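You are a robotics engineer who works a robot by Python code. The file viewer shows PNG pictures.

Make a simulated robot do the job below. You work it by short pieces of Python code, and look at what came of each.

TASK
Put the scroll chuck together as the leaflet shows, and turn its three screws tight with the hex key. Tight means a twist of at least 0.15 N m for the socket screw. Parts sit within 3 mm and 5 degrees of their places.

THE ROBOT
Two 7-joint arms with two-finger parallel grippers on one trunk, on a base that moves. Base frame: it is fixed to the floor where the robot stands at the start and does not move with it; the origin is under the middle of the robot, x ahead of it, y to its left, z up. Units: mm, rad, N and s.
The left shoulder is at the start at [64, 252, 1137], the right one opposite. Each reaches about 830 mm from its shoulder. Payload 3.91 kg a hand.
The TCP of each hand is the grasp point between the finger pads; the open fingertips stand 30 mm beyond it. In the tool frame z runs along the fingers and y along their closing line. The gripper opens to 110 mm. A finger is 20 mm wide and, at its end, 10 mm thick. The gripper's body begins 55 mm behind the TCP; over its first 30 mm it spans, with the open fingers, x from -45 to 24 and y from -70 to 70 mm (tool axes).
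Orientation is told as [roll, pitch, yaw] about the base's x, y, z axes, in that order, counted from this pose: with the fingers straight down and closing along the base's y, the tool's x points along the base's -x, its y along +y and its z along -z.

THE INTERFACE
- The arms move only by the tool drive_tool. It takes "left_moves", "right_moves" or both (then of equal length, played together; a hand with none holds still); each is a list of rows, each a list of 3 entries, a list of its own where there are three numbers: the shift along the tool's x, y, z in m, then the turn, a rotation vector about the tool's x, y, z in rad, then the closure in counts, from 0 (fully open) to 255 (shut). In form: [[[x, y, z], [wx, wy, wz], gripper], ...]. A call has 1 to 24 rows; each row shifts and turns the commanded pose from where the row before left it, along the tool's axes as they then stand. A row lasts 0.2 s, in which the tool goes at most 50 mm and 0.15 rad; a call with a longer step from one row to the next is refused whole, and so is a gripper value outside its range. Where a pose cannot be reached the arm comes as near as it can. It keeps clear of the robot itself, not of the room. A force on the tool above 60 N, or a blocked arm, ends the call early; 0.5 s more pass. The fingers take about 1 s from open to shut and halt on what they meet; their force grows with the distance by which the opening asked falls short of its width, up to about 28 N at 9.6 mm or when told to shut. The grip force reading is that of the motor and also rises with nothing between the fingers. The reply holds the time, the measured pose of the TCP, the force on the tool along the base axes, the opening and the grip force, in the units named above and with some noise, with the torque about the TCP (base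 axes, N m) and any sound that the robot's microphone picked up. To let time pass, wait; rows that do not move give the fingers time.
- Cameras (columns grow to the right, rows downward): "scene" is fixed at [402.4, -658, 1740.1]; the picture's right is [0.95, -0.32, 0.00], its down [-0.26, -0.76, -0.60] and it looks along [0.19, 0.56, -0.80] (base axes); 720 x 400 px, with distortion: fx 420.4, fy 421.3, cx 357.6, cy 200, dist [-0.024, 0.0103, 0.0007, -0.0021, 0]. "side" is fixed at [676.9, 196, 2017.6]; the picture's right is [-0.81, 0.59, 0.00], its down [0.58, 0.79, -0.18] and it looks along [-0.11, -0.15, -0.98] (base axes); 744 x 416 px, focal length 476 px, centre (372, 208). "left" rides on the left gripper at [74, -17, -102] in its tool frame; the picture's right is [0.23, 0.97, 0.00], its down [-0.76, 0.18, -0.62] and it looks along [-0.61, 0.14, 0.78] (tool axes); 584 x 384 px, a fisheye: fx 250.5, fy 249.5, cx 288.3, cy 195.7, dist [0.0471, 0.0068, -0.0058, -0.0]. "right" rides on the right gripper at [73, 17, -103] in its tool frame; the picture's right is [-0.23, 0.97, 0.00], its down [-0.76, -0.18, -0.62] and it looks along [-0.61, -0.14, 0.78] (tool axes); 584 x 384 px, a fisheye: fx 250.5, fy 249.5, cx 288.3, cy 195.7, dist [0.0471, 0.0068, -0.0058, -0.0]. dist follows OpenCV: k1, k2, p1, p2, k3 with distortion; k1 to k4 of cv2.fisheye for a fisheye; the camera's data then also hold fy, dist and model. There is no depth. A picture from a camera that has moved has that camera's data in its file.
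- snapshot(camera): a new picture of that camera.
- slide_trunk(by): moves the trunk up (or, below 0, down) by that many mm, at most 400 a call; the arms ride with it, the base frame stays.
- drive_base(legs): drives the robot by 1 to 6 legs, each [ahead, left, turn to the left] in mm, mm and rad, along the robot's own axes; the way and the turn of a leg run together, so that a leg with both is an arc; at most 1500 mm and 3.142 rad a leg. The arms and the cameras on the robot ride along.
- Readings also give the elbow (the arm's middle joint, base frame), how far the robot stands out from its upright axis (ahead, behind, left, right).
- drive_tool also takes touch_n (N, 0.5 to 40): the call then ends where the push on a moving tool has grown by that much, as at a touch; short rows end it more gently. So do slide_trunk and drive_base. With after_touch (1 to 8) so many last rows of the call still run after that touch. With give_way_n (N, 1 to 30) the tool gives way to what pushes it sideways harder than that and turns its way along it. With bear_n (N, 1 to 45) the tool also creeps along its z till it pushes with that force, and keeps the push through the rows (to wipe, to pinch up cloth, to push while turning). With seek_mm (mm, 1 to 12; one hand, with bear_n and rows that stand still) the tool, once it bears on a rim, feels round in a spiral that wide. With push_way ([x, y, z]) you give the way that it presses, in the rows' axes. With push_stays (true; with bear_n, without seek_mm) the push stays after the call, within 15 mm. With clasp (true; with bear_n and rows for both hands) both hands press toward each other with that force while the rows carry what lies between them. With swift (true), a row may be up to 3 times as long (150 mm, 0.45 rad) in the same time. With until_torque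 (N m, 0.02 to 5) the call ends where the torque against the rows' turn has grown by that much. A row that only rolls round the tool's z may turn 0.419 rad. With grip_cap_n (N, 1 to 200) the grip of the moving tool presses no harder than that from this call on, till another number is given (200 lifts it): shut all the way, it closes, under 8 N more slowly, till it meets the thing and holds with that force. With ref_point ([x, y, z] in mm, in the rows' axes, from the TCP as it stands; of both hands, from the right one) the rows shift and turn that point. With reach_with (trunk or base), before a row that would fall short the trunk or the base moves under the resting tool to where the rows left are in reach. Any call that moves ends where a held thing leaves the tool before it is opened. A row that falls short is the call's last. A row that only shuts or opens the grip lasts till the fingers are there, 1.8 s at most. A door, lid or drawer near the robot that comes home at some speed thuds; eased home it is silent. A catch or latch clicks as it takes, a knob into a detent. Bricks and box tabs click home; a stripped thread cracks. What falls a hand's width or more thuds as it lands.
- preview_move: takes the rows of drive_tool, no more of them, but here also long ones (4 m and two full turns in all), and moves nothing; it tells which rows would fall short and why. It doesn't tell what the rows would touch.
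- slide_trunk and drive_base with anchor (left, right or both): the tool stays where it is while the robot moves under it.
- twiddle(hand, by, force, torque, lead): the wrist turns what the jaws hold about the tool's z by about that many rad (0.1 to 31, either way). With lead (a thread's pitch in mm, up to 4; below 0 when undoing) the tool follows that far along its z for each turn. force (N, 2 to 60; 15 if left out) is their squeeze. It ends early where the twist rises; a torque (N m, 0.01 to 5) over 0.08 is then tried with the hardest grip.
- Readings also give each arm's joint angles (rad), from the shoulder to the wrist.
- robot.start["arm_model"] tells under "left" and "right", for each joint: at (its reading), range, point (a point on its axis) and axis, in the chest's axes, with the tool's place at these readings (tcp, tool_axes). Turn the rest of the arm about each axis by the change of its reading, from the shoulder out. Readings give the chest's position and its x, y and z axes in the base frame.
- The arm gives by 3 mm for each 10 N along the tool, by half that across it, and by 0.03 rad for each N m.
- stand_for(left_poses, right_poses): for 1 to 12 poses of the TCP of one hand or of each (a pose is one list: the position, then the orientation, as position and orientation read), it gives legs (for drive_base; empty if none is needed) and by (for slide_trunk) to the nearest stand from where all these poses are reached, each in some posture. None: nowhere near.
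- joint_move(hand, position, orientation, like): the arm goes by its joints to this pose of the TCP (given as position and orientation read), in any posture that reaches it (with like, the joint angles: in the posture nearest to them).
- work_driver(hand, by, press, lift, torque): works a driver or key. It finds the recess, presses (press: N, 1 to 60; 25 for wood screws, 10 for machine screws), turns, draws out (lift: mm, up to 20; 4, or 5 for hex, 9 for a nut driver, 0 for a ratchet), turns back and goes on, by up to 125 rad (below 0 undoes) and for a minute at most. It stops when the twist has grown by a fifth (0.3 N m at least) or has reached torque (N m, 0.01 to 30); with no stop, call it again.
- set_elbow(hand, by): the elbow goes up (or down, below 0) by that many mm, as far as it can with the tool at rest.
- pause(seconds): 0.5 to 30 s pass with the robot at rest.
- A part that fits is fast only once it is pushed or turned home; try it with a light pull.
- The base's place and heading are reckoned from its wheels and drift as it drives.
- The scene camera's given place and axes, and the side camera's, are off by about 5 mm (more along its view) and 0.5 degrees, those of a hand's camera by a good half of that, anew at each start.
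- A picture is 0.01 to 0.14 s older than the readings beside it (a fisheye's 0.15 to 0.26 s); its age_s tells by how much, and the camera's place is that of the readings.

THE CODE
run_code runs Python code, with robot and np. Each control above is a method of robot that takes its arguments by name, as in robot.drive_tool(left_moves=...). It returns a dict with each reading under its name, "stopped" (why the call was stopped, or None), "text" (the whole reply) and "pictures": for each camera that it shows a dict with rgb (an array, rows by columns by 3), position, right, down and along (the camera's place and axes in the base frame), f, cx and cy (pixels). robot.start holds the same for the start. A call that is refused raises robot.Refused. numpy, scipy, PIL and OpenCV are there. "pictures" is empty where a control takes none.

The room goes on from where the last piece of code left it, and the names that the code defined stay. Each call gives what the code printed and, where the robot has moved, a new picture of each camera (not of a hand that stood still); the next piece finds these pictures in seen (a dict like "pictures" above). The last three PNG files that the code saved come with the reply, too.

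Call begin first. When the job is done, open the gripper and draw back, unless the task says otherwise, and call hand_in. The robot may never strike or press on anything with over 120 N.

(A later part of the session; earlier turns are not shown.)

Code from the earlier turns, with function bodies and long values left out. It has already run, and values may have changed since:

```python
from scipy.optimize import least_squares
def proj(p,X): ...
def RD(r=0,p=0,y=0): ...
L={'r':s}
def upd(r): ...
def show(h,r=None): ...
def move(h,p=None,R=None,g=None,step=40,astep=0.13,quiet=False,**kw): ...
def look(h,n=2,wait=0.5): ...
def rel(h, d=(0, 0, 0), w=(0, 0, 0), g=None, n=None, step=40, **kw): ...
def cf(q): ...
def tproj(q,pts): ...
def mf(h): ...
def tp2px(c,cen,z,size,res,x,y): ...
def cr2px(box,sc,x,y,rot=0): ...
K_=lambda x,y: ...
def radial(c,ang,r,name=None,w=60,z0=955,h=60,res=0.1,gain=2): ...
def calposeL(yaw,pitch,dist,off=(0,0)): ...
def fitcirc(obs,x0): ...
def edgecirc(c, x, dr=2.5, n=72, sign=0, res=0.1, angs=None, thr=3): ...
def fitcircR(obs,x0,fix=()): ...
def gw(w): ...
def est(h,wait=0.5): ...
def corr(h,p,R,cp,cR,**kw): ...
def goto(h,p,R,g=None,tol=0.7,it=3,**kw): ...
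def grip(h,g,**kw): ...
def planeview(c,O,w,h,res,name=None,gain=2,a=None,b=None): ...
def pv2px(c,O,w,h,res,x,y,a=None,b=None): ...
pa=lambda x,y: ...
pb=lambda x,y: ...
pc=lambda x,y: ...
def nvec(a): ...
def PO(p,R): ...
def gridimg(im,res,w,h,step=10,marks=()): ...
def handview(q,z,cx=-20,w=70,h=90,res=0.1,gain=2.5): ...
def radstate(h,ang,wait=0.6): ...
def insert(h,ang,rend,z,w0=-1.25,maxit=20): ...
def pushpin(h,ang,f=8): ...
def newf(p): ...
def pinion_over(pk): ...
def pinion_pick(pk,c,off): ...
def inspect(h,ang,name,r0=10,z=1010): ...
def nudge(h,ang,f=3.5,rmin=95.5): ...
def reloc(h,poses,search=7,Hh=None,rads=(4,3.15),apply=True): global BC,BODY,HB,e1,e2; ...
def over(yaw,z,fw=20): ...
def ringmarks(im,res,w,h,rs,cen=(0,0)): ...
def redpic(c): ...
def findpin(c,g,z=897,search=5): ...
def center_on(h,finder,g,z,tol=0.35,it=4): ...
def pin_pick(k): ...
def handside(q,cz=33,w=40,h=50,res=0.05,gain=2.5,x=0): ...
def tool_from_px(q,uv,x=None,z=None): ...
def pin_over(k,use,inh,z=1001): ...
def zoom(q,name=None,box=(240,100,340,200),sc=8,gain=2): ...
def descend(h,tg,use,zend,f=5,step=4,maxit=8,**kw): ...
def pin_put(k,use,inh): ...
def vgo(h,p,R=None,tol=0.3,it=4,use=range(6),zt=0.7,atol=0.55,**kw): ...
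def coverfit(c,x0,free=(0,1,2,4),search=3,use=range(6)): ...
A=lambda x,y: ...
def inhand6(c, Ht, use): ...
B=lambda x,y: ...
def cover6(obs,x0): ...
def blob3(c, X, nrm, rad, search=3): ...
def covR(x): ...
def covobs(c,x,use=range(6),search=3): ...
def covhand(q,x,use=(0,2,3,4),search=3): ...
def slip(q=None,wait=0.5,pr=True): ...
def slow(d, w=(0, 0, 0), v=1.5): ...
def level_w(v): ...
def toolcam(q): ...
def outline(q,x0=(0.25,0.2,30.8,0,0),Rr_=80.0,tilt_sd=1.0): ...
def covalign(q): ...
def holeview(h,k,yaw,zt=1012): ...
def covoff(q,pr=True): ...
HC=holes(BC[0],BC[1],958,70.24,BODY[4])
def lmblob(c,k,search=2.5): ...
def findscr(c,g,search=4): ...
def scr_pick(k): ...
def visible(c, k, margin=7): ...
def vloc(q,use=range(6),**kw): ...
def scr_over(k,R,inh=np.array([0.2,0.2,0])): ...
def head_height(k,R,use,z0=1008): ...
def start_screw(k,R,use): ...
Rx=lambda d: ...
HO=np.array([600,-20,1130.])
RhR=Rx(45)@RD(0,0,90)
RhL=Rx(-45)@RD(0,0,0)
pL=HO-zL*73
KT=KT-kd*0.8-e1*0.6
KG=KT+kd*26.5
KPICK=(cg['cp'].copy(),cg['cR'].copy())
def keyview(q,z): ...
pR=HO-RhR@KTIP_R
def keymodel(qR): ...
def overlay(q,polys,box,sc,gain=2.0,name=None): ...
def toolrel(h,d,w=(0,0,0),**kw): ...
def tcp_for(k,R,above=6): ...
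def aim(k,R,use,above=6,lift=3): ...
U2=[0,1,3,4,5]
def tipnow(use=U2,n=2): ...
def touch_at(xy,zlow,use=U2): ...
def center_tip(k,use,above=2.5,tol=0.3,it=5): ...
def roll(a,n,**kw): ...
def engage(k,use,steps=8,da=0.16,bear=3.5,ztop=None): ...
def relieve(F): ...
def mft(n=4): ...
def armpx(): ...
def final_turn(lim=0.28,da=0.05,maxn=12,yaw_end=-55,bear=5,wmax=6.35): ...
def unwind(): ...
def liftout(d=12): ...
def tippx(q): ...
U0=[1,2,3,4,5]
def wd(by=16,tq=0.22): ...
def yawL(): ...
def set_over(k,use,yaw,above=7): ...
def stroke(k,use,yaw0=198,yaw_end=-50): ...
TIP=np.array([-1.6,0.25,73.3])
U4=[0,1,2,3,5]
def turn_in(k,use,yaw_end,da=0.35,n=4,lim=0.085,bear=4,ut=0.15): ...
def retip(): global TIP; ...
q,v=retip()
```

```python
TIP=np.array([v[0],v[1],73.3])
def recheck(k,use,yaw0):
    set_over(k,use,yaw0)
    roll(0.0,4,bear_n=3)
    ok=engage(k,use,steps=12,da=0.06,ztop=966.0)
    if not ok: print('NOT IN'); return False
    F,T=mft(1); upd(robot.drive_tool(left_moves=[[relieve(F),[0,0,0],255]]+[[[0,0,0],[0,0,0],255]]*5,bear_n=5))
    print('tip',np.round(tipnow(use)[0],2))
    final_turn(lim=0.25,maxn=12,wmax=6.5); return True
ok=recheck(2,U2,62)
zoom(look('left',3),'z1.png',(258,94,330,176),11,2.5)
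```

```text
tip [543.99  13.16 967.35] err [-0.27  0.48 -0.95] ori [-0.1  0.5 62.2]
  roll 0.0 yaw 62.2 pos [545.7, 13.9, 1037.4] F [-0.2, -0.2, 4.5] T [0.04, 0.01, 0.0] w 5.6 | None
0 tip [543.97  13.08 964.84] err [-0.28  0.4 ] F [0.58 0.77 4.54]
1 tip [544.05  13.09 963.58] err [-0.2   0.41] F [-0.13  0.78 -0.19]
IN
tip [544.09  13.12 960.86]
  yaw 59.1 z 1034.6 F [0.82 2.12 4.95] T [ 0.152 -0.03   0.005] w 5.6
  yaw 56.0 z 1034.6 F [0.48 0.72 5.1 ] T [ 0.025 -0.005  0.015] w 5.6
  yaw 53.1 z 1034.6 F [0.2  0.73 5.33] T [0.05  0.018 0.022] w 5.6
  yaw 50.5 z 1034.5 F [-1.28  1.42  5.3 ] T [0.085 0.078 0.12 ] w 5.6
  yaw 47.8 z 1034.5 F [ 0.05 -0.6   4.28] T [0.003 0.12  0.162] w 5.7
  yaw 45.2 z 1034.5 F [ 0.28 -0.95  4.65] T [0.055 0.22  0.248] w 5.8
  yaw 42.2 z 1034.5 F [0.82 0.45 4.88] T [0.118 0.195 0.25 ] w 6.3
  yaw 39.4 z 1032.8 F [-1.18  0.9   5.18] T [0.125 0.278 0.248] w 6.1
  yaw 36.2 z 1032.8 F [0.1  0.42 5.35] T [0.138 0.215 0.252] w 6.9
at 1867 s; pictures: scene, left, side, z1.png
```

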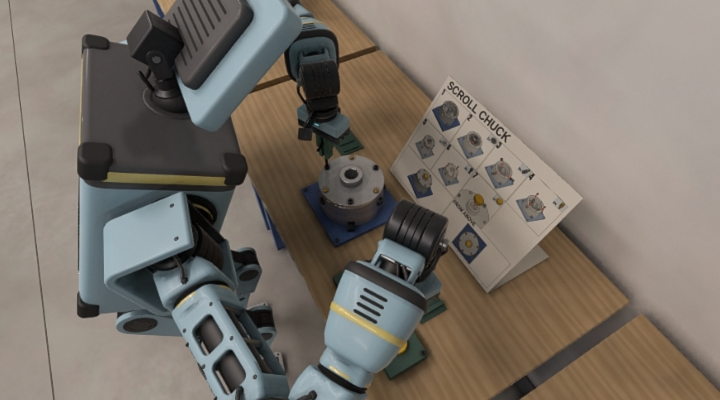

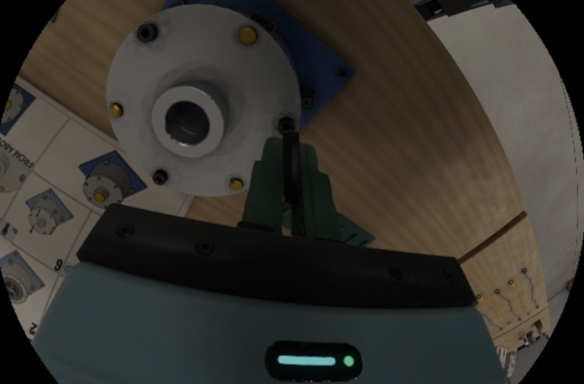

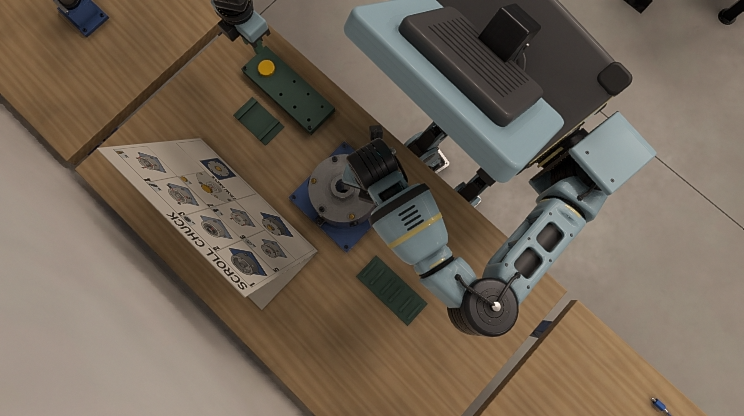

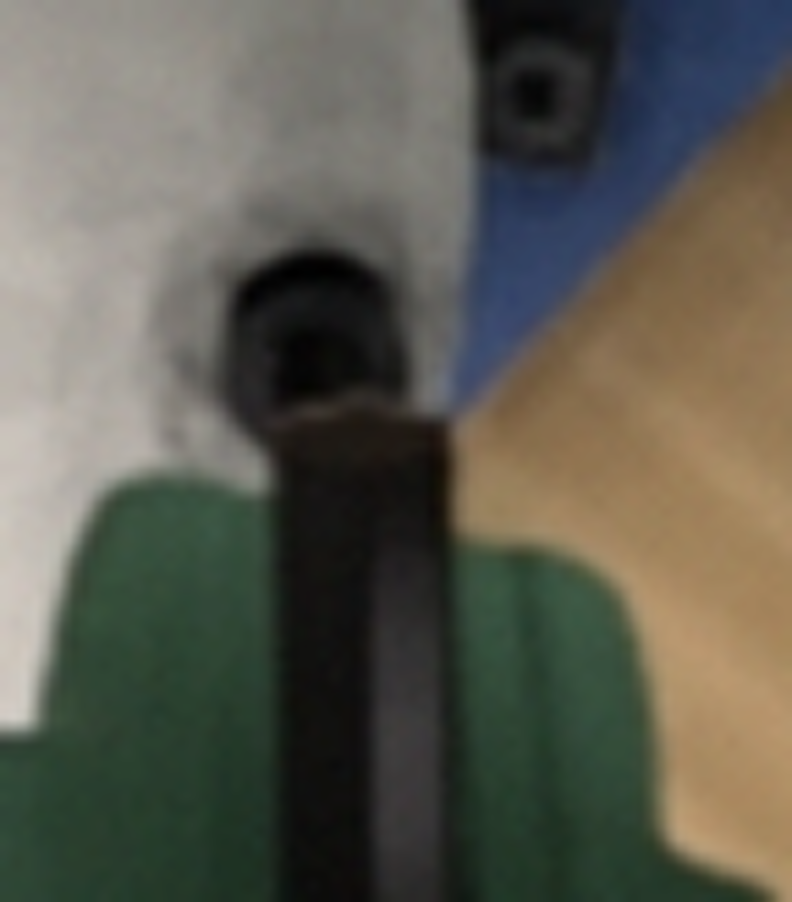

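```python
unwind(); liftout(12)
rel('left',(0,0,25),n=3)
move('left',(610,5,1070),RD(0,0,30),step=15)
move('left',(645,-18,1052),RD(0,0,10.7),step=15)
q,v=retip(); zoom(q,'z2.png',(258,94,330,176),8,2.5)
assert abs(v).max()<3
TIP=np.array([v[0],v[1],73.3])
def final_turn(lim=0.28,da=0.05,maxn=12,yaw_end=-55,bear=5,wmax=6.35):
    for i in range(maxn):
        F,T=mft(); yaw=yawL(); w=L['r']['left_gripper_width']
        print('  yaw %.1f z %.1f F %s T %s w %s'%(yaw,L['r']['left_position'][2],F,T,w))
        if T[2]>min(lim,0.235) or w>wmax or yaw<yaw_end: break
        rows=[[relieve(F),[0,0,0],255]]+[[[0,0,0],[0,0,da/3],255]]*3
        r=upd(robot.drive_tool(left_moves=rows,ref_point=[float(v) for v in TIP],bear_n=bear))
        if r['stopped']: print(r['stopped']); break
    return T[2]
ok=recheck(0,U0,102)
zoom(look('left',3),'z1.png',(258,94,330,176),8,2.5)
```

```text
yaw 36.2 F [0.6  0.45 5.3 ] T [0.125 0.225 0.23 ] w 6.9
  yaw 40.7 F [-0.95  1.2   4.6 ] T [0.08  0.115 0.15 ] w 6.0
  yaw 44.5 F [ 3.1  -0.55  4.05] T [0.02  0.005 0.165] w 5.7
  yaw 47.9 F [0.2 0.8 1.8] T [ 0.    -0.02   0.035] w 5.6
lift None
left t 1875.8 pos [ 545.5   14.6 1043.2] ori [-0.2  0.4 47.9] F [-0.5, -0.1, 0.1] T [0.01, 0.04, -0.03] w 5.6 gf 28.5 stop None
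left t 1878.2 pos [ 608.6    4.9 1070.6] ori [ 0.3 -0.4 30. ] F [-0.2, 0.9, -0.2] T [-0.01, -0.01, -0.02] w 5.6 gf 28.0 stop None
left t 1879.4 pos [ 646.7  -16.9 1052.3] ori [-0.4  0.1 10.5] F [0.3, 0.4, -0.5] T [0.01, -0.04, -0.02] w 5.6 gf 28.2 stop None
tip px 288.33 121.2 7.8 -> [1.08 0.52]
tip [658.78 -27.97 968.15] err [-0.14  0.02 -0.05] ori [ -0.    0.1 101.8]
  roll 0.0 yaw 101.9 pos [658.9, -27.5, 1037.6] F [-0.2, 0.2, 4.7] T [-0.01, 0.01, 0.03] w 5.6 | None
0 tip [658.91 -27.81 964.14] err [-0.01  0.18] F [-0.17  0.31  4.57]
IN
tip [658.8  -27.87 964.11]
  yaw 101.9 z 1037.6 F [0.02 0.3  4.62] T [-0.01  -0.028  0.01 ] w 5.6
  yaw 99.2 z 1038.5 F [-0.65  0.88  6.38] T [0.032 0.028 0.   ] w 5.6
  yaw 96.4 z 1038.5 F [-0.08  0.48  6.58] T [ 0.002 -0.023  0.012] w 5.6
  yaw 93.6 z 1038.5 F [0.03 0.68 4.03] T [-0.002 -0.018  0.005] w 5.6
  yaw 90.7 z 1038.5 F [0.62 0.73 6.22] T [ 0.028 -0.045  0.   ] w 5.6
  yaw 88.0 z 1038.4 F [0.17 0.78 5.95] T [ 0.02  -0.03   0.005] w 5.6
  yaw 85.0 z 1038.5 F [0.42 0.55 4.42] T [ 0.012 -0.04   0.002] w 5.6
  yaw 82.0 z 1038.5 F [0.38 0.15 4.65] T [ 0.02  -0.03   0.005] w 5.6
  yaw 79.2 z 1038.5 F [-0.05  0.45  4.47] T [ 0.015 -0.008 -0.002] w 5.6
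  yaw 76.5 z 1038.5 F [0.02 0.2  4.25] T [ 0.008 -0.035  0.002] w 5.6
  yaw 73.7 z 1038.7 F [0.4  0.28 4.35] T [ 0.002 -0.012 -0.005] w 5.6
  yaw 70.8 z 1038.7 F [-0.18  0.15  5.05] T [ 0.     0.025 -0.012] w 5.6
at 1929 s; pictures: scene, left, side, z2.png, z1.png
```

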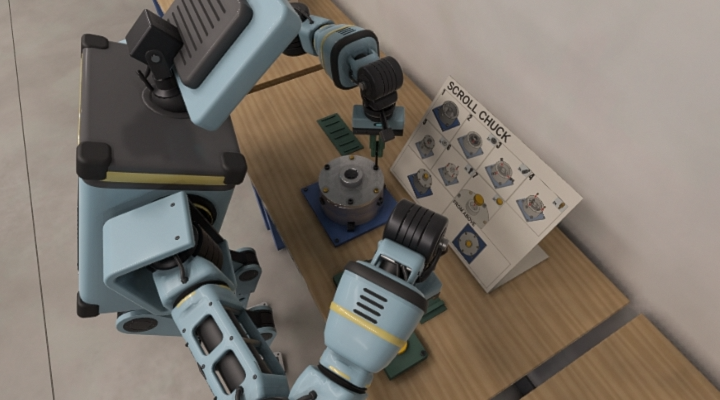

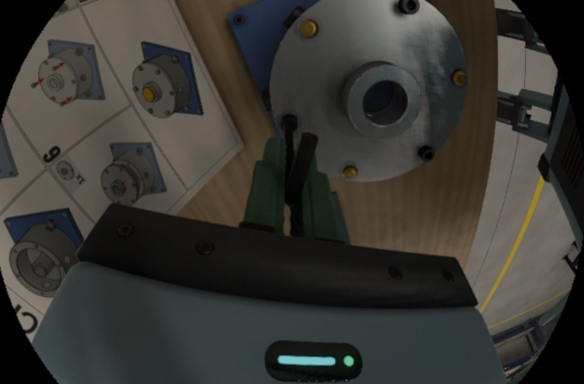

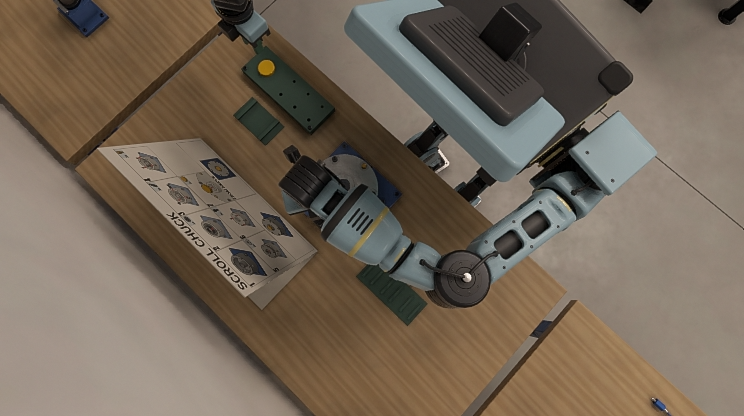

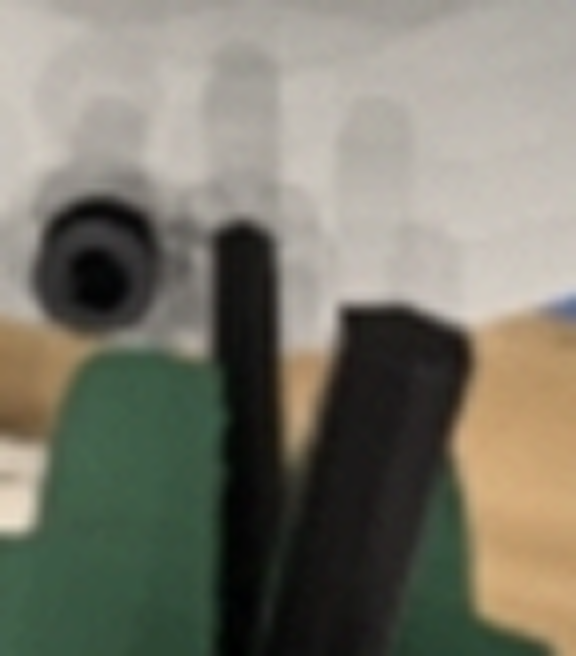

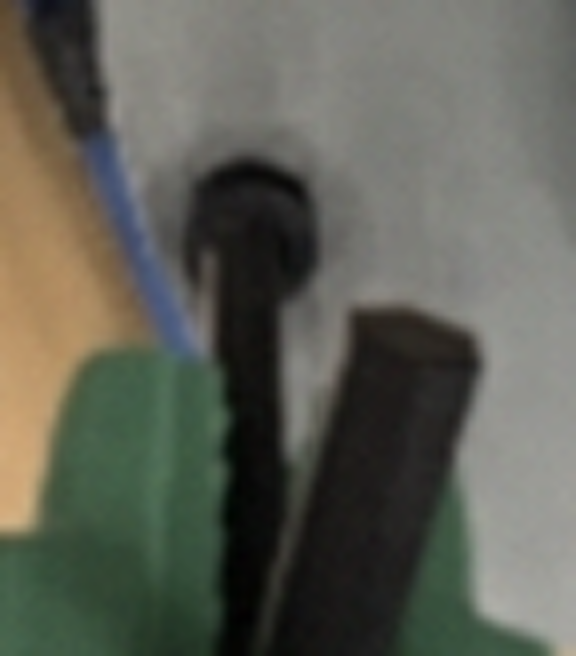

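```python
ok=engage(0,U0,steps=14,da=0.1,ztop=964.9)
if ok:
    F,T=mft(1); upd(robot.drive_tool(left_moves=[[relieve(F),[0,0,0],255]]+[[[0,0,0],[0,0,0],255]]*5,bear_n=5))
    print('tip',np.round(tipnow(U0)[0],2))
    final_turn(lim=0.25,maxn=12,wmax=6.5)
zoom(look('left',3),'z1.png',(258,94,330,176),8,2.5)
```

```text
0 tip [659.1  -27.18 965.29] err [0.19 0.81] F [0.33 0.14 4.24]
1 tip [659.14 -27.71 965.36] err [0.22 0.28] F [0.09 0.22 2.71]
2 tip [659.11 -27.76 965.17] err [0.19 0.23] F [0.42 0.45 4.09]
3 tip [658.7  -28.25 965.13] err [-0.22 -0.26] F [0.62 0.69 3.11]
4 tip [659.   -28.29 964.92] err [ 0.09 -0.3 ] F [-0.19  0.37  2.36]
5 tip [659.06 -27.85 965.04] err [0.15 0.14] F [-0.11  0.17  2.96]
6 tip [658.91 -27.97 965.08] err [-0.01  0.02] F [ 1.04 -0.34  2.83]
7 tip [658.83 -28.1  965.21] err [-0.09 -0.12] F [ 0.19 -0.12  3.23]
8 tip [659.05 -28.13 965.26] err [ 0.13 -0.14] F [ 0.54 -0.21  3.85]
9 tip [659.23 -27.8  965.21] err [0.32 0.19] F [-0.06  0.23  3.25]
10 tip [659.24 -27.36 965.35] err [0.32 0.63] F [ 0.36 -0.35  3.23]
11 tip [658.31 -28.41 965.27] err [-0.61 -0.43] F [ 0.45 -0.38  3.42]
12 tip [658.68 -28.8  965.42] err [-0.23 -0.82] F [ 0.52 -0.29  3.04]
13 tip [658.8  -27.63 965.23] err [-0.12  0.36] F [ 0.25 -0.2   2.74]
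tip [659.51 -27.51 964.76]
at 1959 s; pictures: scene, left, side, z1.png
```

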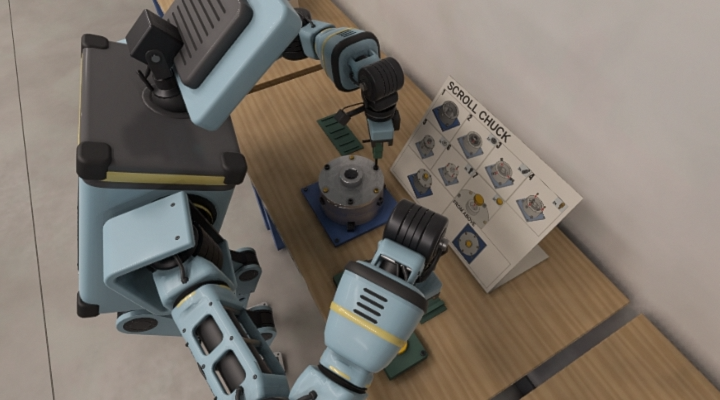

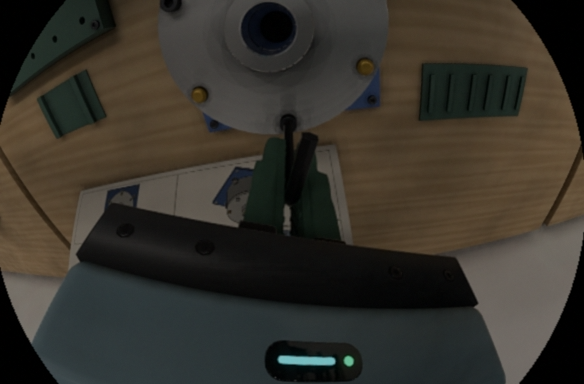

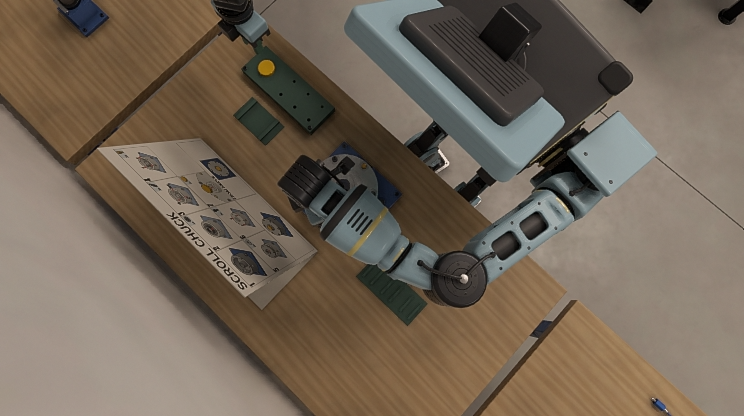

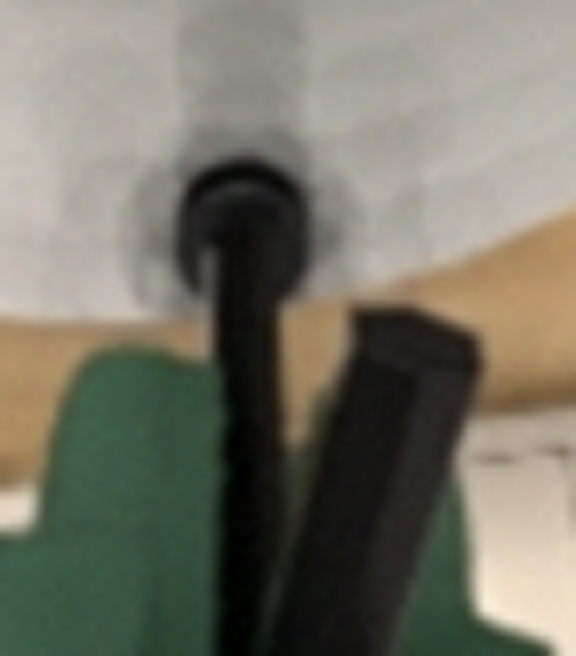

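```python
rel('left',(0,0,10),n=3)
move('left',(645,-18,1052),RD(0,0,10.7),step=15)
q,v=retip(); zoom(q,'z2.png',(258,94,330,176),8,2.5)
c=vloc(q,U0); print(findscr(c,HC[0].copy()))
for yaw in (55,100):
    Rt=RD(0,0,yaw); move('left',HC[0]+[0,0,22]-Rt@TIP,Rt,quiet=True,astep=0.14)
    q=look('left',4); c=vloc(q,U0); print(yaw,findscr(c,HC[0].copy()),proj(c,HC[0]))
    try: print(tippx(q))
    except Exception as e: print(e)
zoom(q,'z1.png',(268,100,310,142),20,2.5)
```

```text
left t 1960.8 pos [ 644.   -18.2 1048.9] ori [ 0.1 -0.2 10.5] F [-0.3, -0.1, 0.0] T [0.05, 0.01, 0.0] w 5.6 gf 27.5 stop None
tip px 288.5 121.2 7.8 -> [1.11 0.64]
  vloc [ 644.57  -17.89 1050.37] d [0.43 0.32 1.22] lm [(1, 70), (2, 12), (5, 73)] res 1.96 ori [ 0.13 -0.25 10.94]
(array([658.71 , -26.517, 966.   ]), np.float64(15.27652496800681))
  vloc [ 661.14  -27.42 1061.91] d [-0.29  1.11  0.64] lm [(1, 62), (2, 15), (3, 49), (5, 71)] res 0.48 ori [-0.02  0.24 54.73]
55 (array([658.749, -27.58 , 966.   ]), np.float64(13.52508551959329)) [289.553 114.742]
(np.float64(288.4), np.float64(129.9), np.float64(8.0))
  vloc [ 658.22  -26.71 1061.92] d [ 0.04  1.19 -0.15] lm [(2, 14), (3, 45), (5, 89)] res 0.96 ori [  0.17   0.12 100.19]
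100 (array([658.322, -27.725, 966.   ]), np.float64(16.924757668204304)) [286.817 114.332]
(np.float64(288.18), np.float64(129.9), np.float64(8.37))
at 1966 s; pictures: scene, left, side, z2.png, z1.png
```

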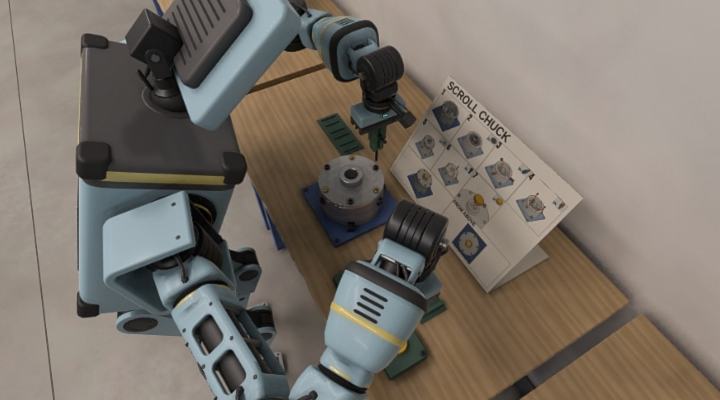

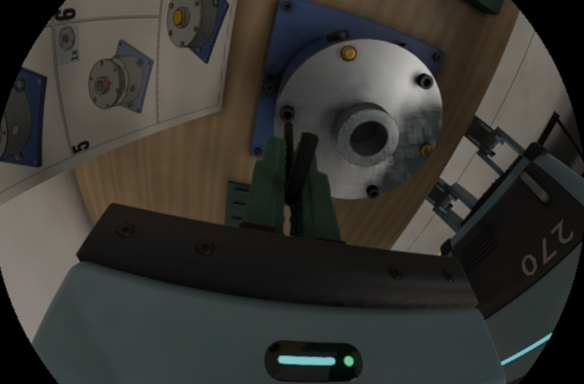

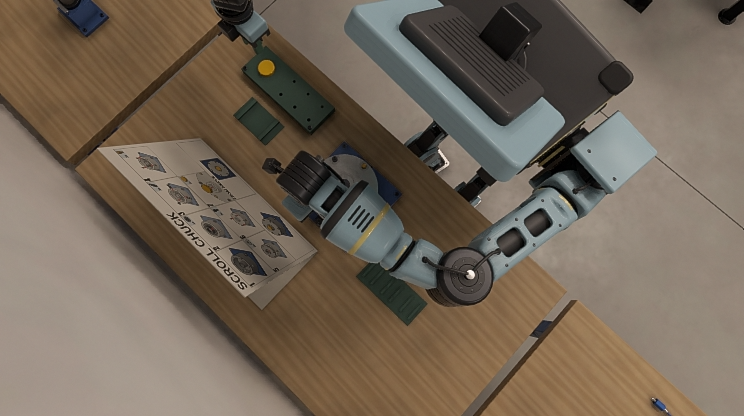

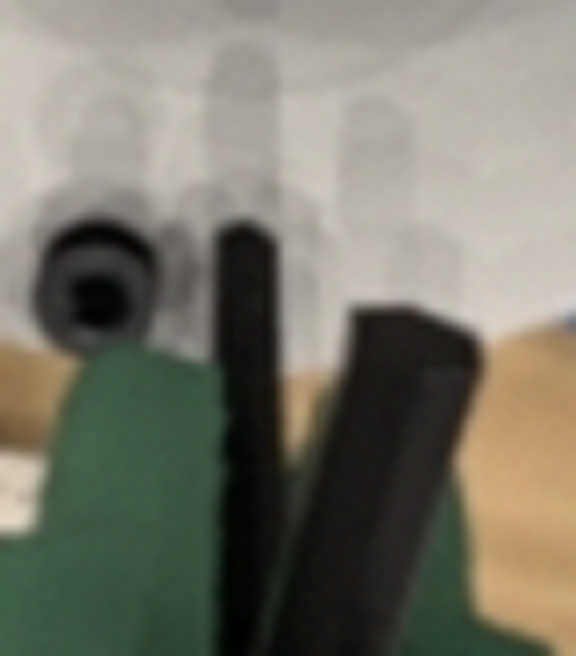

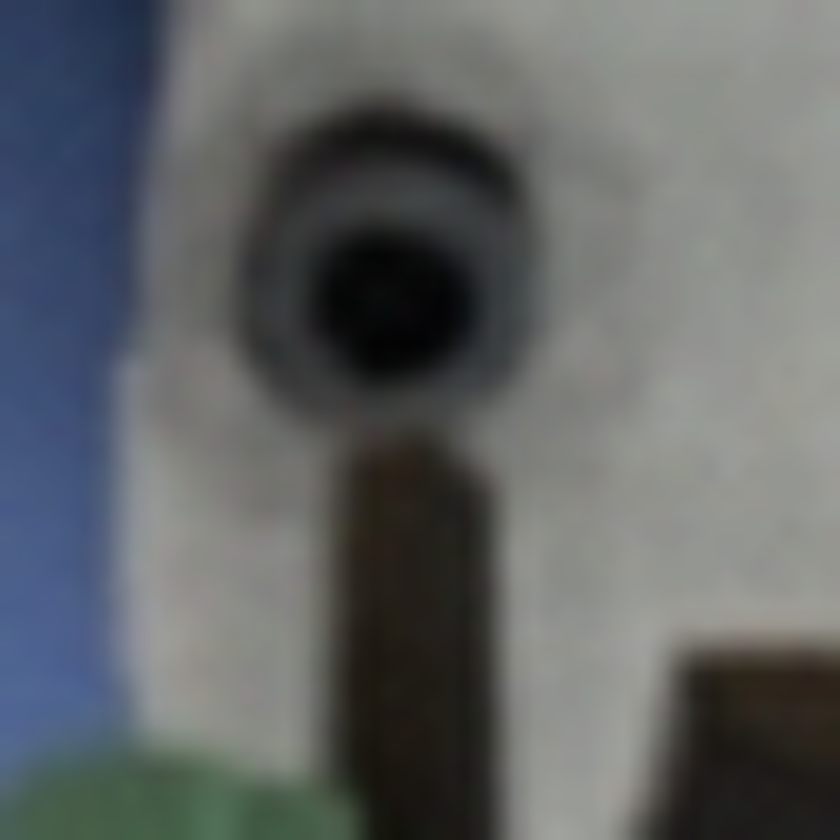

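```python
TIP=np.array([1.0,0.6,73.0]); HC[0,:2]=[658.35,-27.8]
center_tip(0,U0,above=1.8)
r=roll(0.0,5,bear_n=4); t,c=tipnow(U0); print(np.round(t,2))
if t[2]>963.3:
    r=upd(robot.drive_tool(left_moves=[[[0,0,0],[0,0,0],255]]*4,bear_n=5,seek_mm=1.5)); print(r['text'][-300:]); t,c=tipnow(U0); print(np.round(t,2))
show('left')
zoom(look('left',3),'z1.png',(258,94,330,176),8,2.5)
```

```text
tip [657.71 -26.89 966.94] err [-0.64  0.91 -0.86] ori [  0.2   0.1 100.1]
  roll 0.0 yaw 100.2 pos [657.4, -26.6, 1032.2] F [0.6, 0.7, 1.6] T [0.01, 0.02, -0.01] w 5.6 | None
[658.02 -27.01 960.02]
left t 1974.2 pos [ 657.4  -26.6 1032.2] ori [  0.1   0.2 100.2] F [-0.4, 0.6, 2.2] T [0.0, 0.0, -0.02] w 5.6 gf 27.7 stop None
at 1975 s; pictures: scene, left, side, z1.png
```

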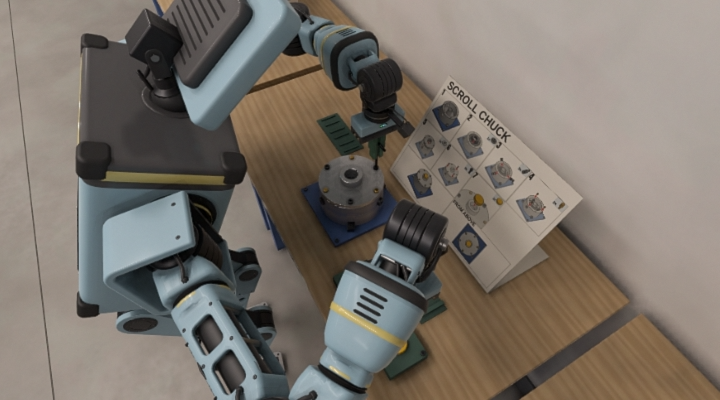

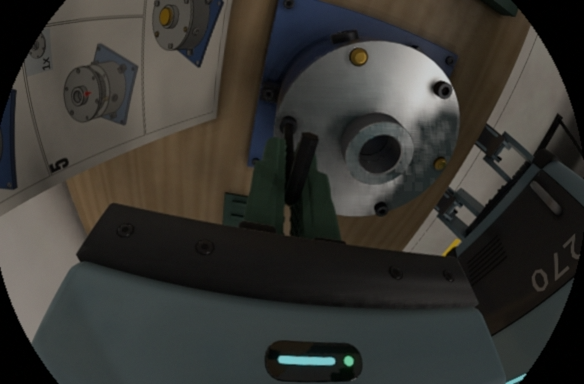

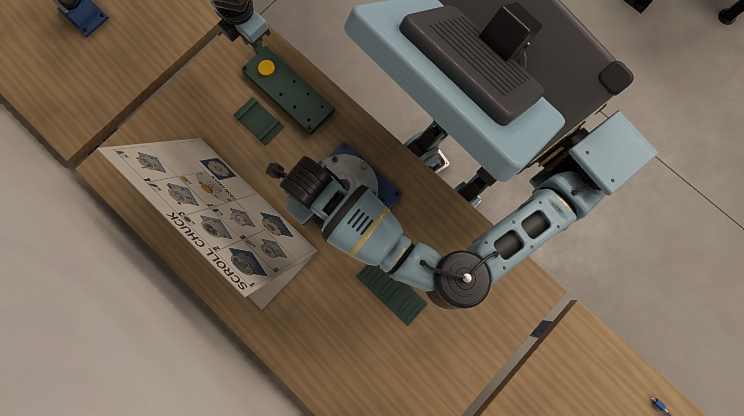

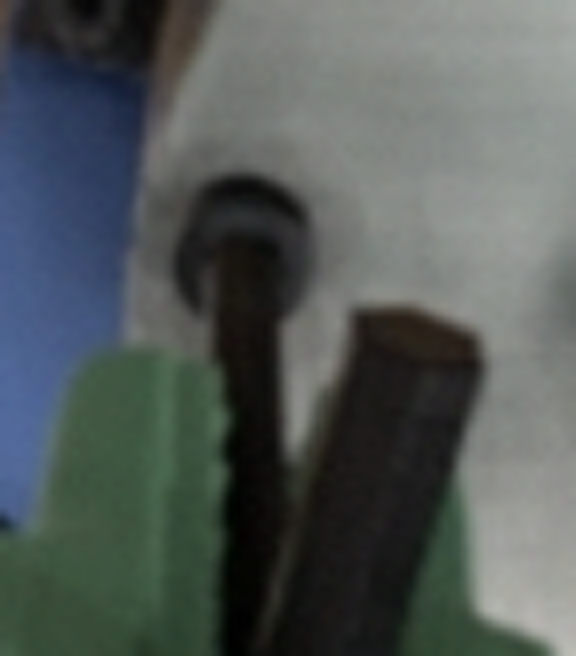

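```python
T=final_turn(lim=0.25,maxn=12,wmax=6.5)
unwind(); liftout(12); rel('left',(0,0,30),n=3)
move('left',(645,-18,1055),RD(0,0,10.7),step=15)
q,v=retip(); zoom(q,'z1.png',(258,94,330,176),8,2.5)
```

```text
yaw 100.2 z 1032.2 F [-0.05  0.4   2.58] T [ 0.018 -0.015 -0.01 ] w 5.6
  yaw 97.5 z 1032.2 F [0.35 0.07 4.5 ] T [ 0.005 -0.015  0.032] w 5.6
  yaw 94.6 z 1032.2 F [0.2  0.32 4.55] T [ 0.032 -0.008  0.01 ] w 5.6
  yaw 91.9 z 1032.2 F [-0.15  1.68  4.32] T [-0.012  0.01   0.112] w 5.6
  yaw 88.9 z 1032.2 F [-0.25 -0.25  4.65] T [-0.068  0.068  0.148] w 5.6
  yaw 86.5 z 1032.2 F [0.12 0.95 4.95] T [-0.122  0.115  0.232] w 5.7
  yaw 83.7 z 1032.1 F [ 0.55 -0.22  4.65] T [-0.062  0.14   0.227] w 6.3
  yaw 80.7 z 1032.1 F [0.65 0.25 4.42] T [-0.06  0.23  0.25] w 6.4
  yaw 80.7 F [0.05 0.1  4.1 ] T [-0.065  0.21   0.24 ] w 6.4
  yaw 84.9 F [-0.15  1.45  4.5 ] T [0.035 0.13  0.11 ] w 5.9
  yaw 87.4 F [0.25 1.35 4.65] T [0.   0.06 0.13] w 5.9
  yaw 90.4 F [-0.1   0.05  4.35] T [-0.02  -0.02   0.025] w 5.8
lift None
left t 2007.5 pos [ 658.9  -25.4 1043.3] ori [ 0.2  0.  90.3] F [-0.5, 0.4, -0.5] T [0.04, 0.04, 0.01] w 5.8 gf 27.8 stop None
left t 2011.2 pos [ 645.5  -17.5 1053.3] ori [-0.2 -0.1 10.4] F [-0.2, -1.1, -0.3] T [0.01, -0.02, -0.02] w 5.8 gf 27.9 stop None
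tip px 288.43 120.7 7.87 -> [1.49 0.5 ]
at 2012 s; pictures: scene, left, side, z1.png
```

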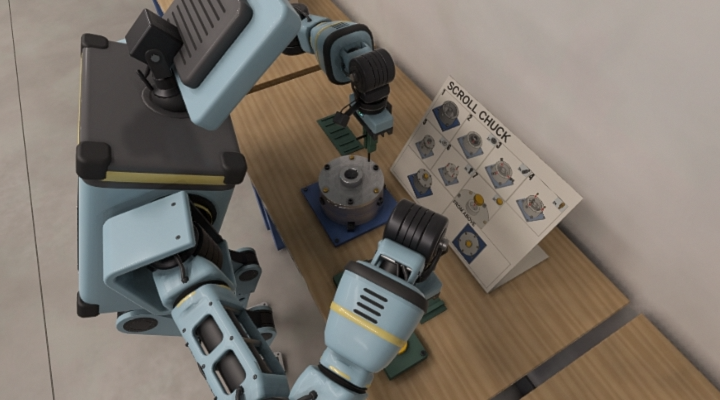

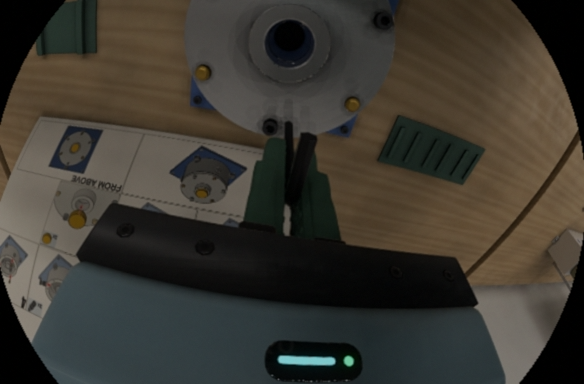

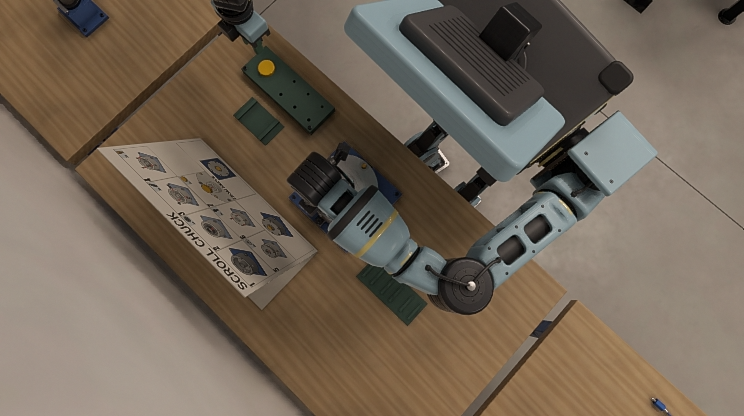

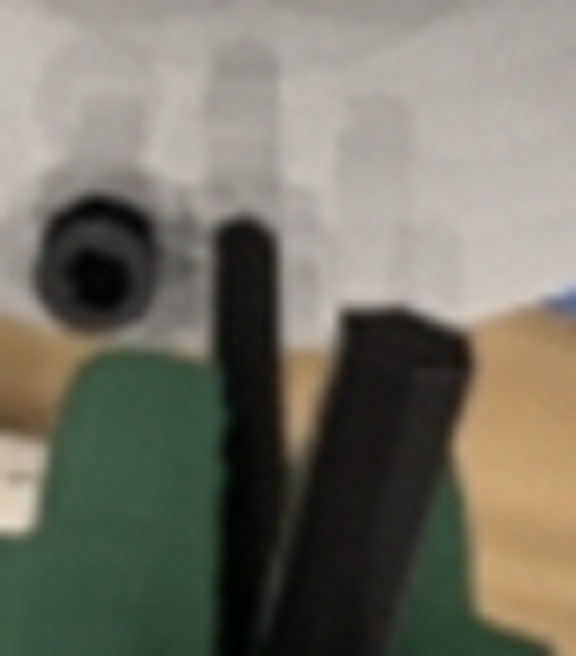

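```python
TIP=np.array([v[0],v[1],73.0])
print(HO,pL,pR,KG,KT,KPICK)
rel('left',(0,0,40),n=3)
move('left',(600,20,1150),RD(0,0,0),step=20)
move('left',(600.5,29.8,1180.4),RhL,step=15,astep=0.08)
zR=RhR[:,2]
for p,R in (((580,-330,1130),RD(0,0,40)),((590,-200,1200),Rx(20)@RD(0,0,80)),(pR-zR*105,RhR),(pR-zR*45,RhR)):
    move('right',p,R,step=25)
qR=look('right',3); qL=look('left',3)
cR_=cf(qR); cL_=cf(qL)
tipw=cL_['cp']+cL_['cR']@TIP; print('tip in right frame',np.round(cR_['cR'].T@(tipw-cR_['cp']),2),'axis',np.round(cR_['cR'].T@cL_['cR'][:,2],3),'short',np.round(cR_['cR'].T@cL_['cR'][:,0],3))
print(proj(cR_,tipw),proj(cR_,tipw-cL_['cR'][:,2]*40))
zoom(qR,'z1.png',(228,60,348,200),6,2.0)
```

```text
[ 600.  -20. 1130.] [ 600.      31.619 1181.619] [ 600.     -17.737 1164.083] [ 635.081 -315.381  873.   ] [ 630.265 -289.322  873.   ] (array([ 636.537, -315.835,  895.561]), array([[-0.175,  0.985,  0.004],
       [ 0.985,  0.175, -0.004],
       [-0.005,  0.003, -1.   ]]))
left t 2014.1 pos [ 599.9   18.4 1147.2] ori [0.1 0.1 0.2] F [-0.4, 0.3, -0.3] T [0.0, 0.03, 0.0] w 5.8 gf 27.6 stop None
left t 2016.6 pos [ 600.3   32.5 1180.6] ori [-45.1   0.   -0.2] F [0.7, 0.7, -0.3] T [-0.02, 0.02, -0.01] w 5.8 gf 27.8 stop None
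right t 2018.2 pos [ 580.3 -331.5 1131.6] ori [-0.1  0.1 40.2] F [-0.9, -0.8, -0.7] T [0.0, -0.02, 0.01] w 23.4 gf 0.1 stop None
right t 2019.9 pos [ 589.4 -203.  1197.5] ori [  3.7 -19.5  79.2] F [0.7, 0.0, 0.7] T [-0.03, 0.01, 0.02] w 23.4 gf 0.0 stop None
right t 2021.4 pos [ 600.8  -88.6 1240.9] ori [ -0.2 -45.3  90.2] F [0.2, -0.8, -1.2] T [0.03, -0.01, -0.03] w 23.4 gf 0.1 stop None
right t 2022.5 pos [ 600.2  -51.  1194.4] ori [  0.1 -45.3  89.8] F [0.4, 0.4, 0.0] T [-0.03, -0.02, -0.03] w 23.4 gf 0.1 stop None
tip in right frame [23.1   0.94 68.5 ] axis [ 1.    -0.    -0.005] short [ 0.  1. -0.]
[284.173 104.717] [296.056 151.595]
at 2023 s; pictures: scene, right, left, side, z1.png
```

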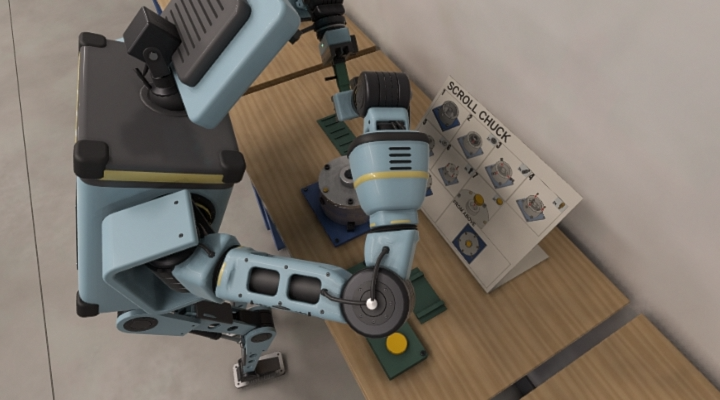

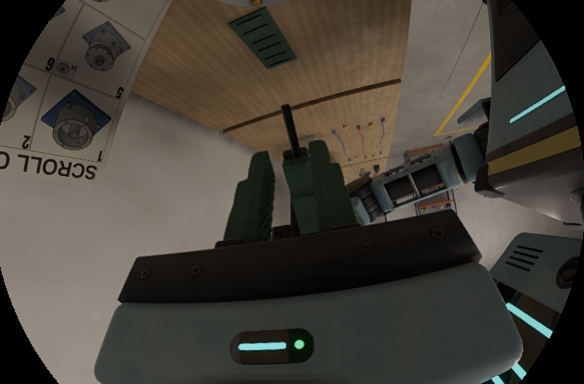

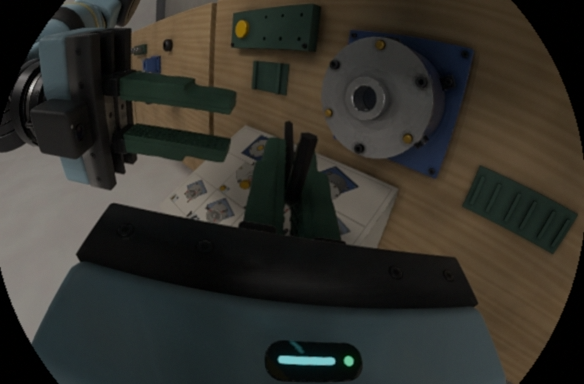

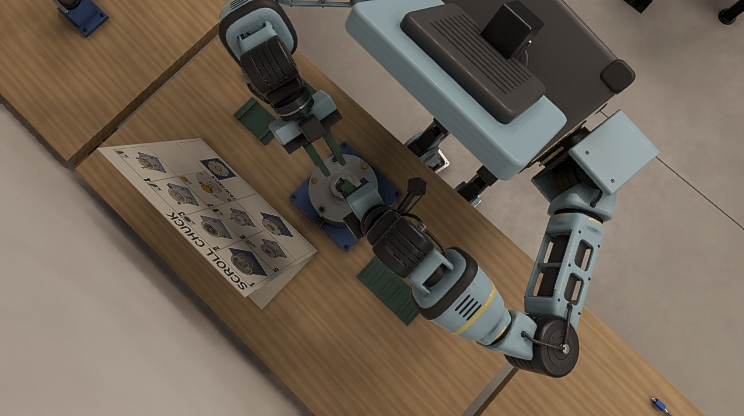

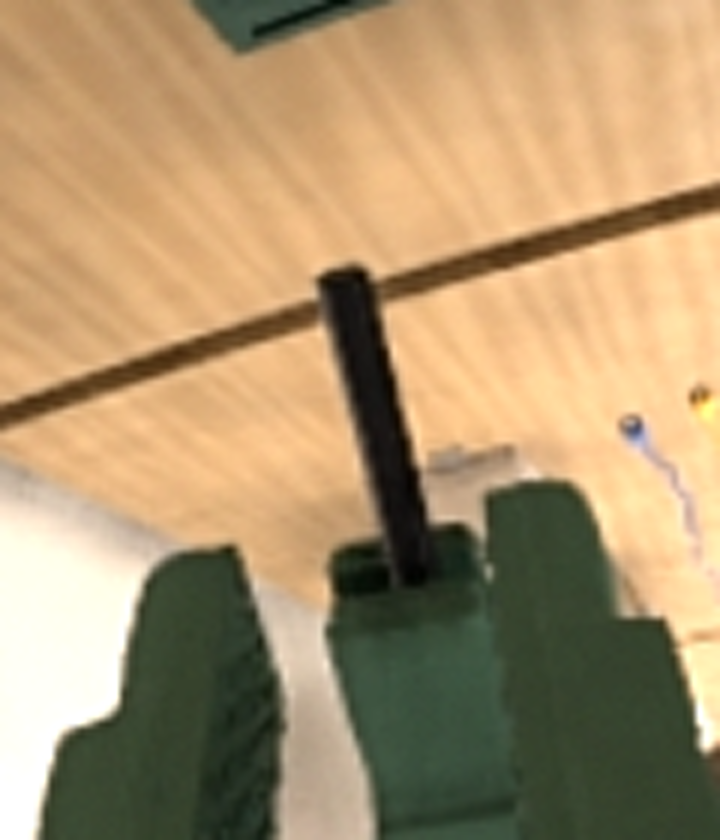

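```python
def tipinR():
    qR=look('right',2); qL=look('left',1); a=cf(qR); b=cf(qL)
    tw=b['cp']+b['cR']@TIP; t=a['cR'].T@(tw-a['cp']); print('tip in right',np.round(t,2),'px',np.round(proj(a,tw),1),np.round(proj(a,tw-b['cR'][:,2]*40),1)); return t,qR,qL
r=toolrel('right',(-2.0,0.9,30),n=8,touch_n=4); print(r['stopped'])
t,qR,qL=tipinR()
r=toolrel('right',t-np.array([25.2,0,22.5]),n=8,touch_n=4); print(r['stopped'])
t,qR,qL=tipinR(); show('right')
zoom(qR,'z1.png',(228,90,348,210),6,2.0); zoom(qL,'z2.png',(228,70,348,190),6,2.0)
```

```text
None
tip in right [25.92  0.82 39.04] px [282.2 115.5] [296.  168.7]
None
tip in right [25.24  0.23 21.88] px [280.7 127.8] [296.  184.2]
right t 2029.4 pos [ 599.   -16.6 1162.4] ori [  0.1 -45.4  89.7] F [0.1, 0.5, -0.2] T [0.0, 0.03, 0.0] w 23.4 gf 0.0 stop None
at 2029 s; pictures: scene, right, side, z1.png, z2.png
```

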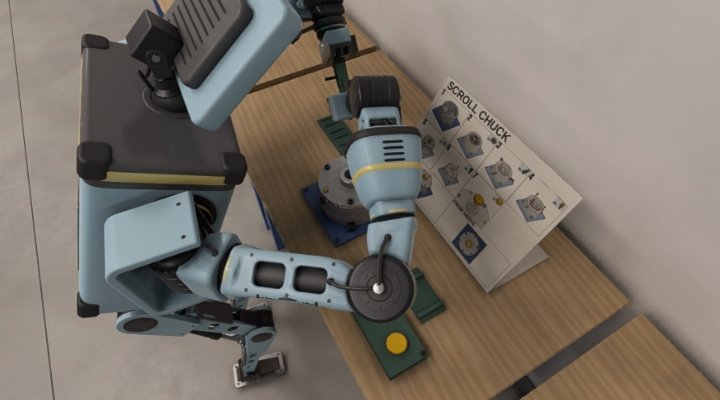

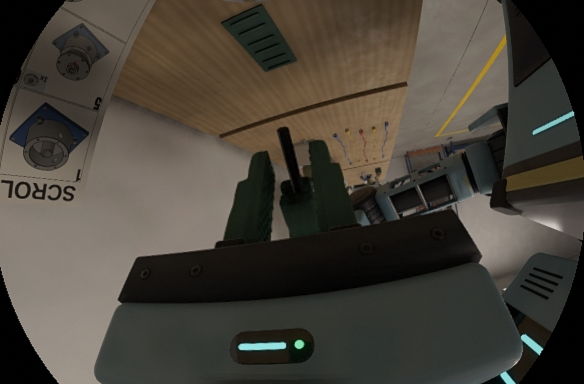

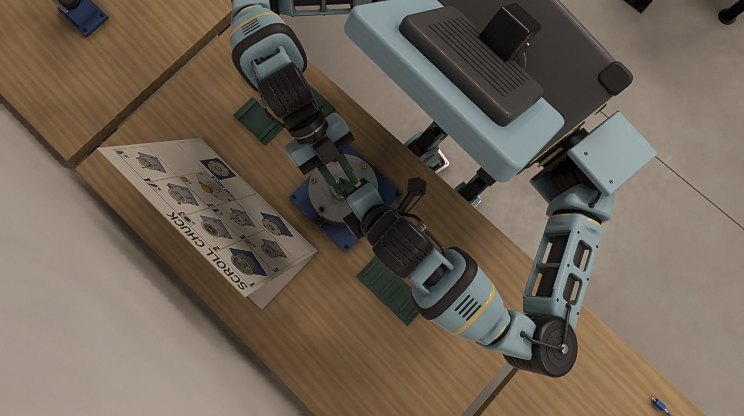

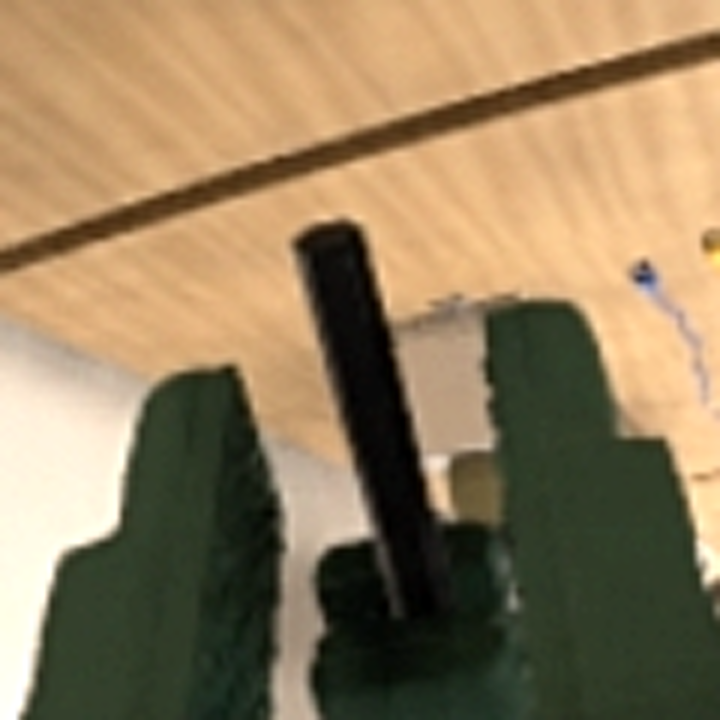

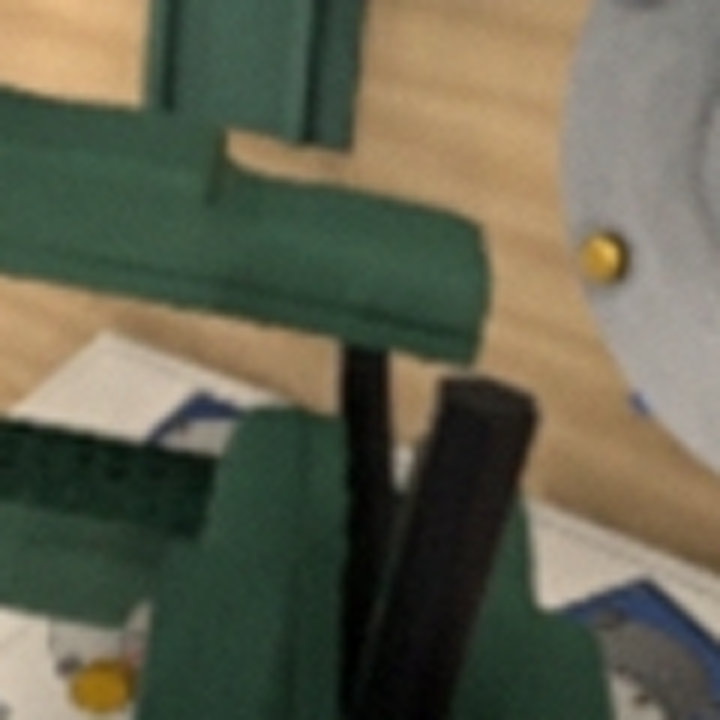

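```python
toolrel('right',(0,0.6,0),n=2)
grip('right',255,grip_cap_n=200); print(mf('right'),mf('left')); show('left')
qR=look('right',2); qL=look('left',2)
zoom(qR,'z1.png',(228,90,348,210),6,2.0); zoom(qL,'z2.png',(228,70,348,190),6,2.0)
```

```text
right t 2030.8 pos [ 599.8  -14.4 1164. ] ori [  0.1 -44.7  89.8] F [-0.2, -0.5, 0.4] T [0.01, -0.02, 0.02] w 5.7 gf 28.0 stop None
[-0.01  0.11  0.01] [-0.09  0.18 -0.33]
left t 2030.8 pos [ 601.4   32.5 1181. ] ori [-44.9   0.1  -0.1] F [0.1, -0.5, -0.5] T [-0.01, 0.02, -0.01] w 5.8 gf 28.1 stop None
at 2032 s; pictures: scene, right, side, z1.png, z2.png
```

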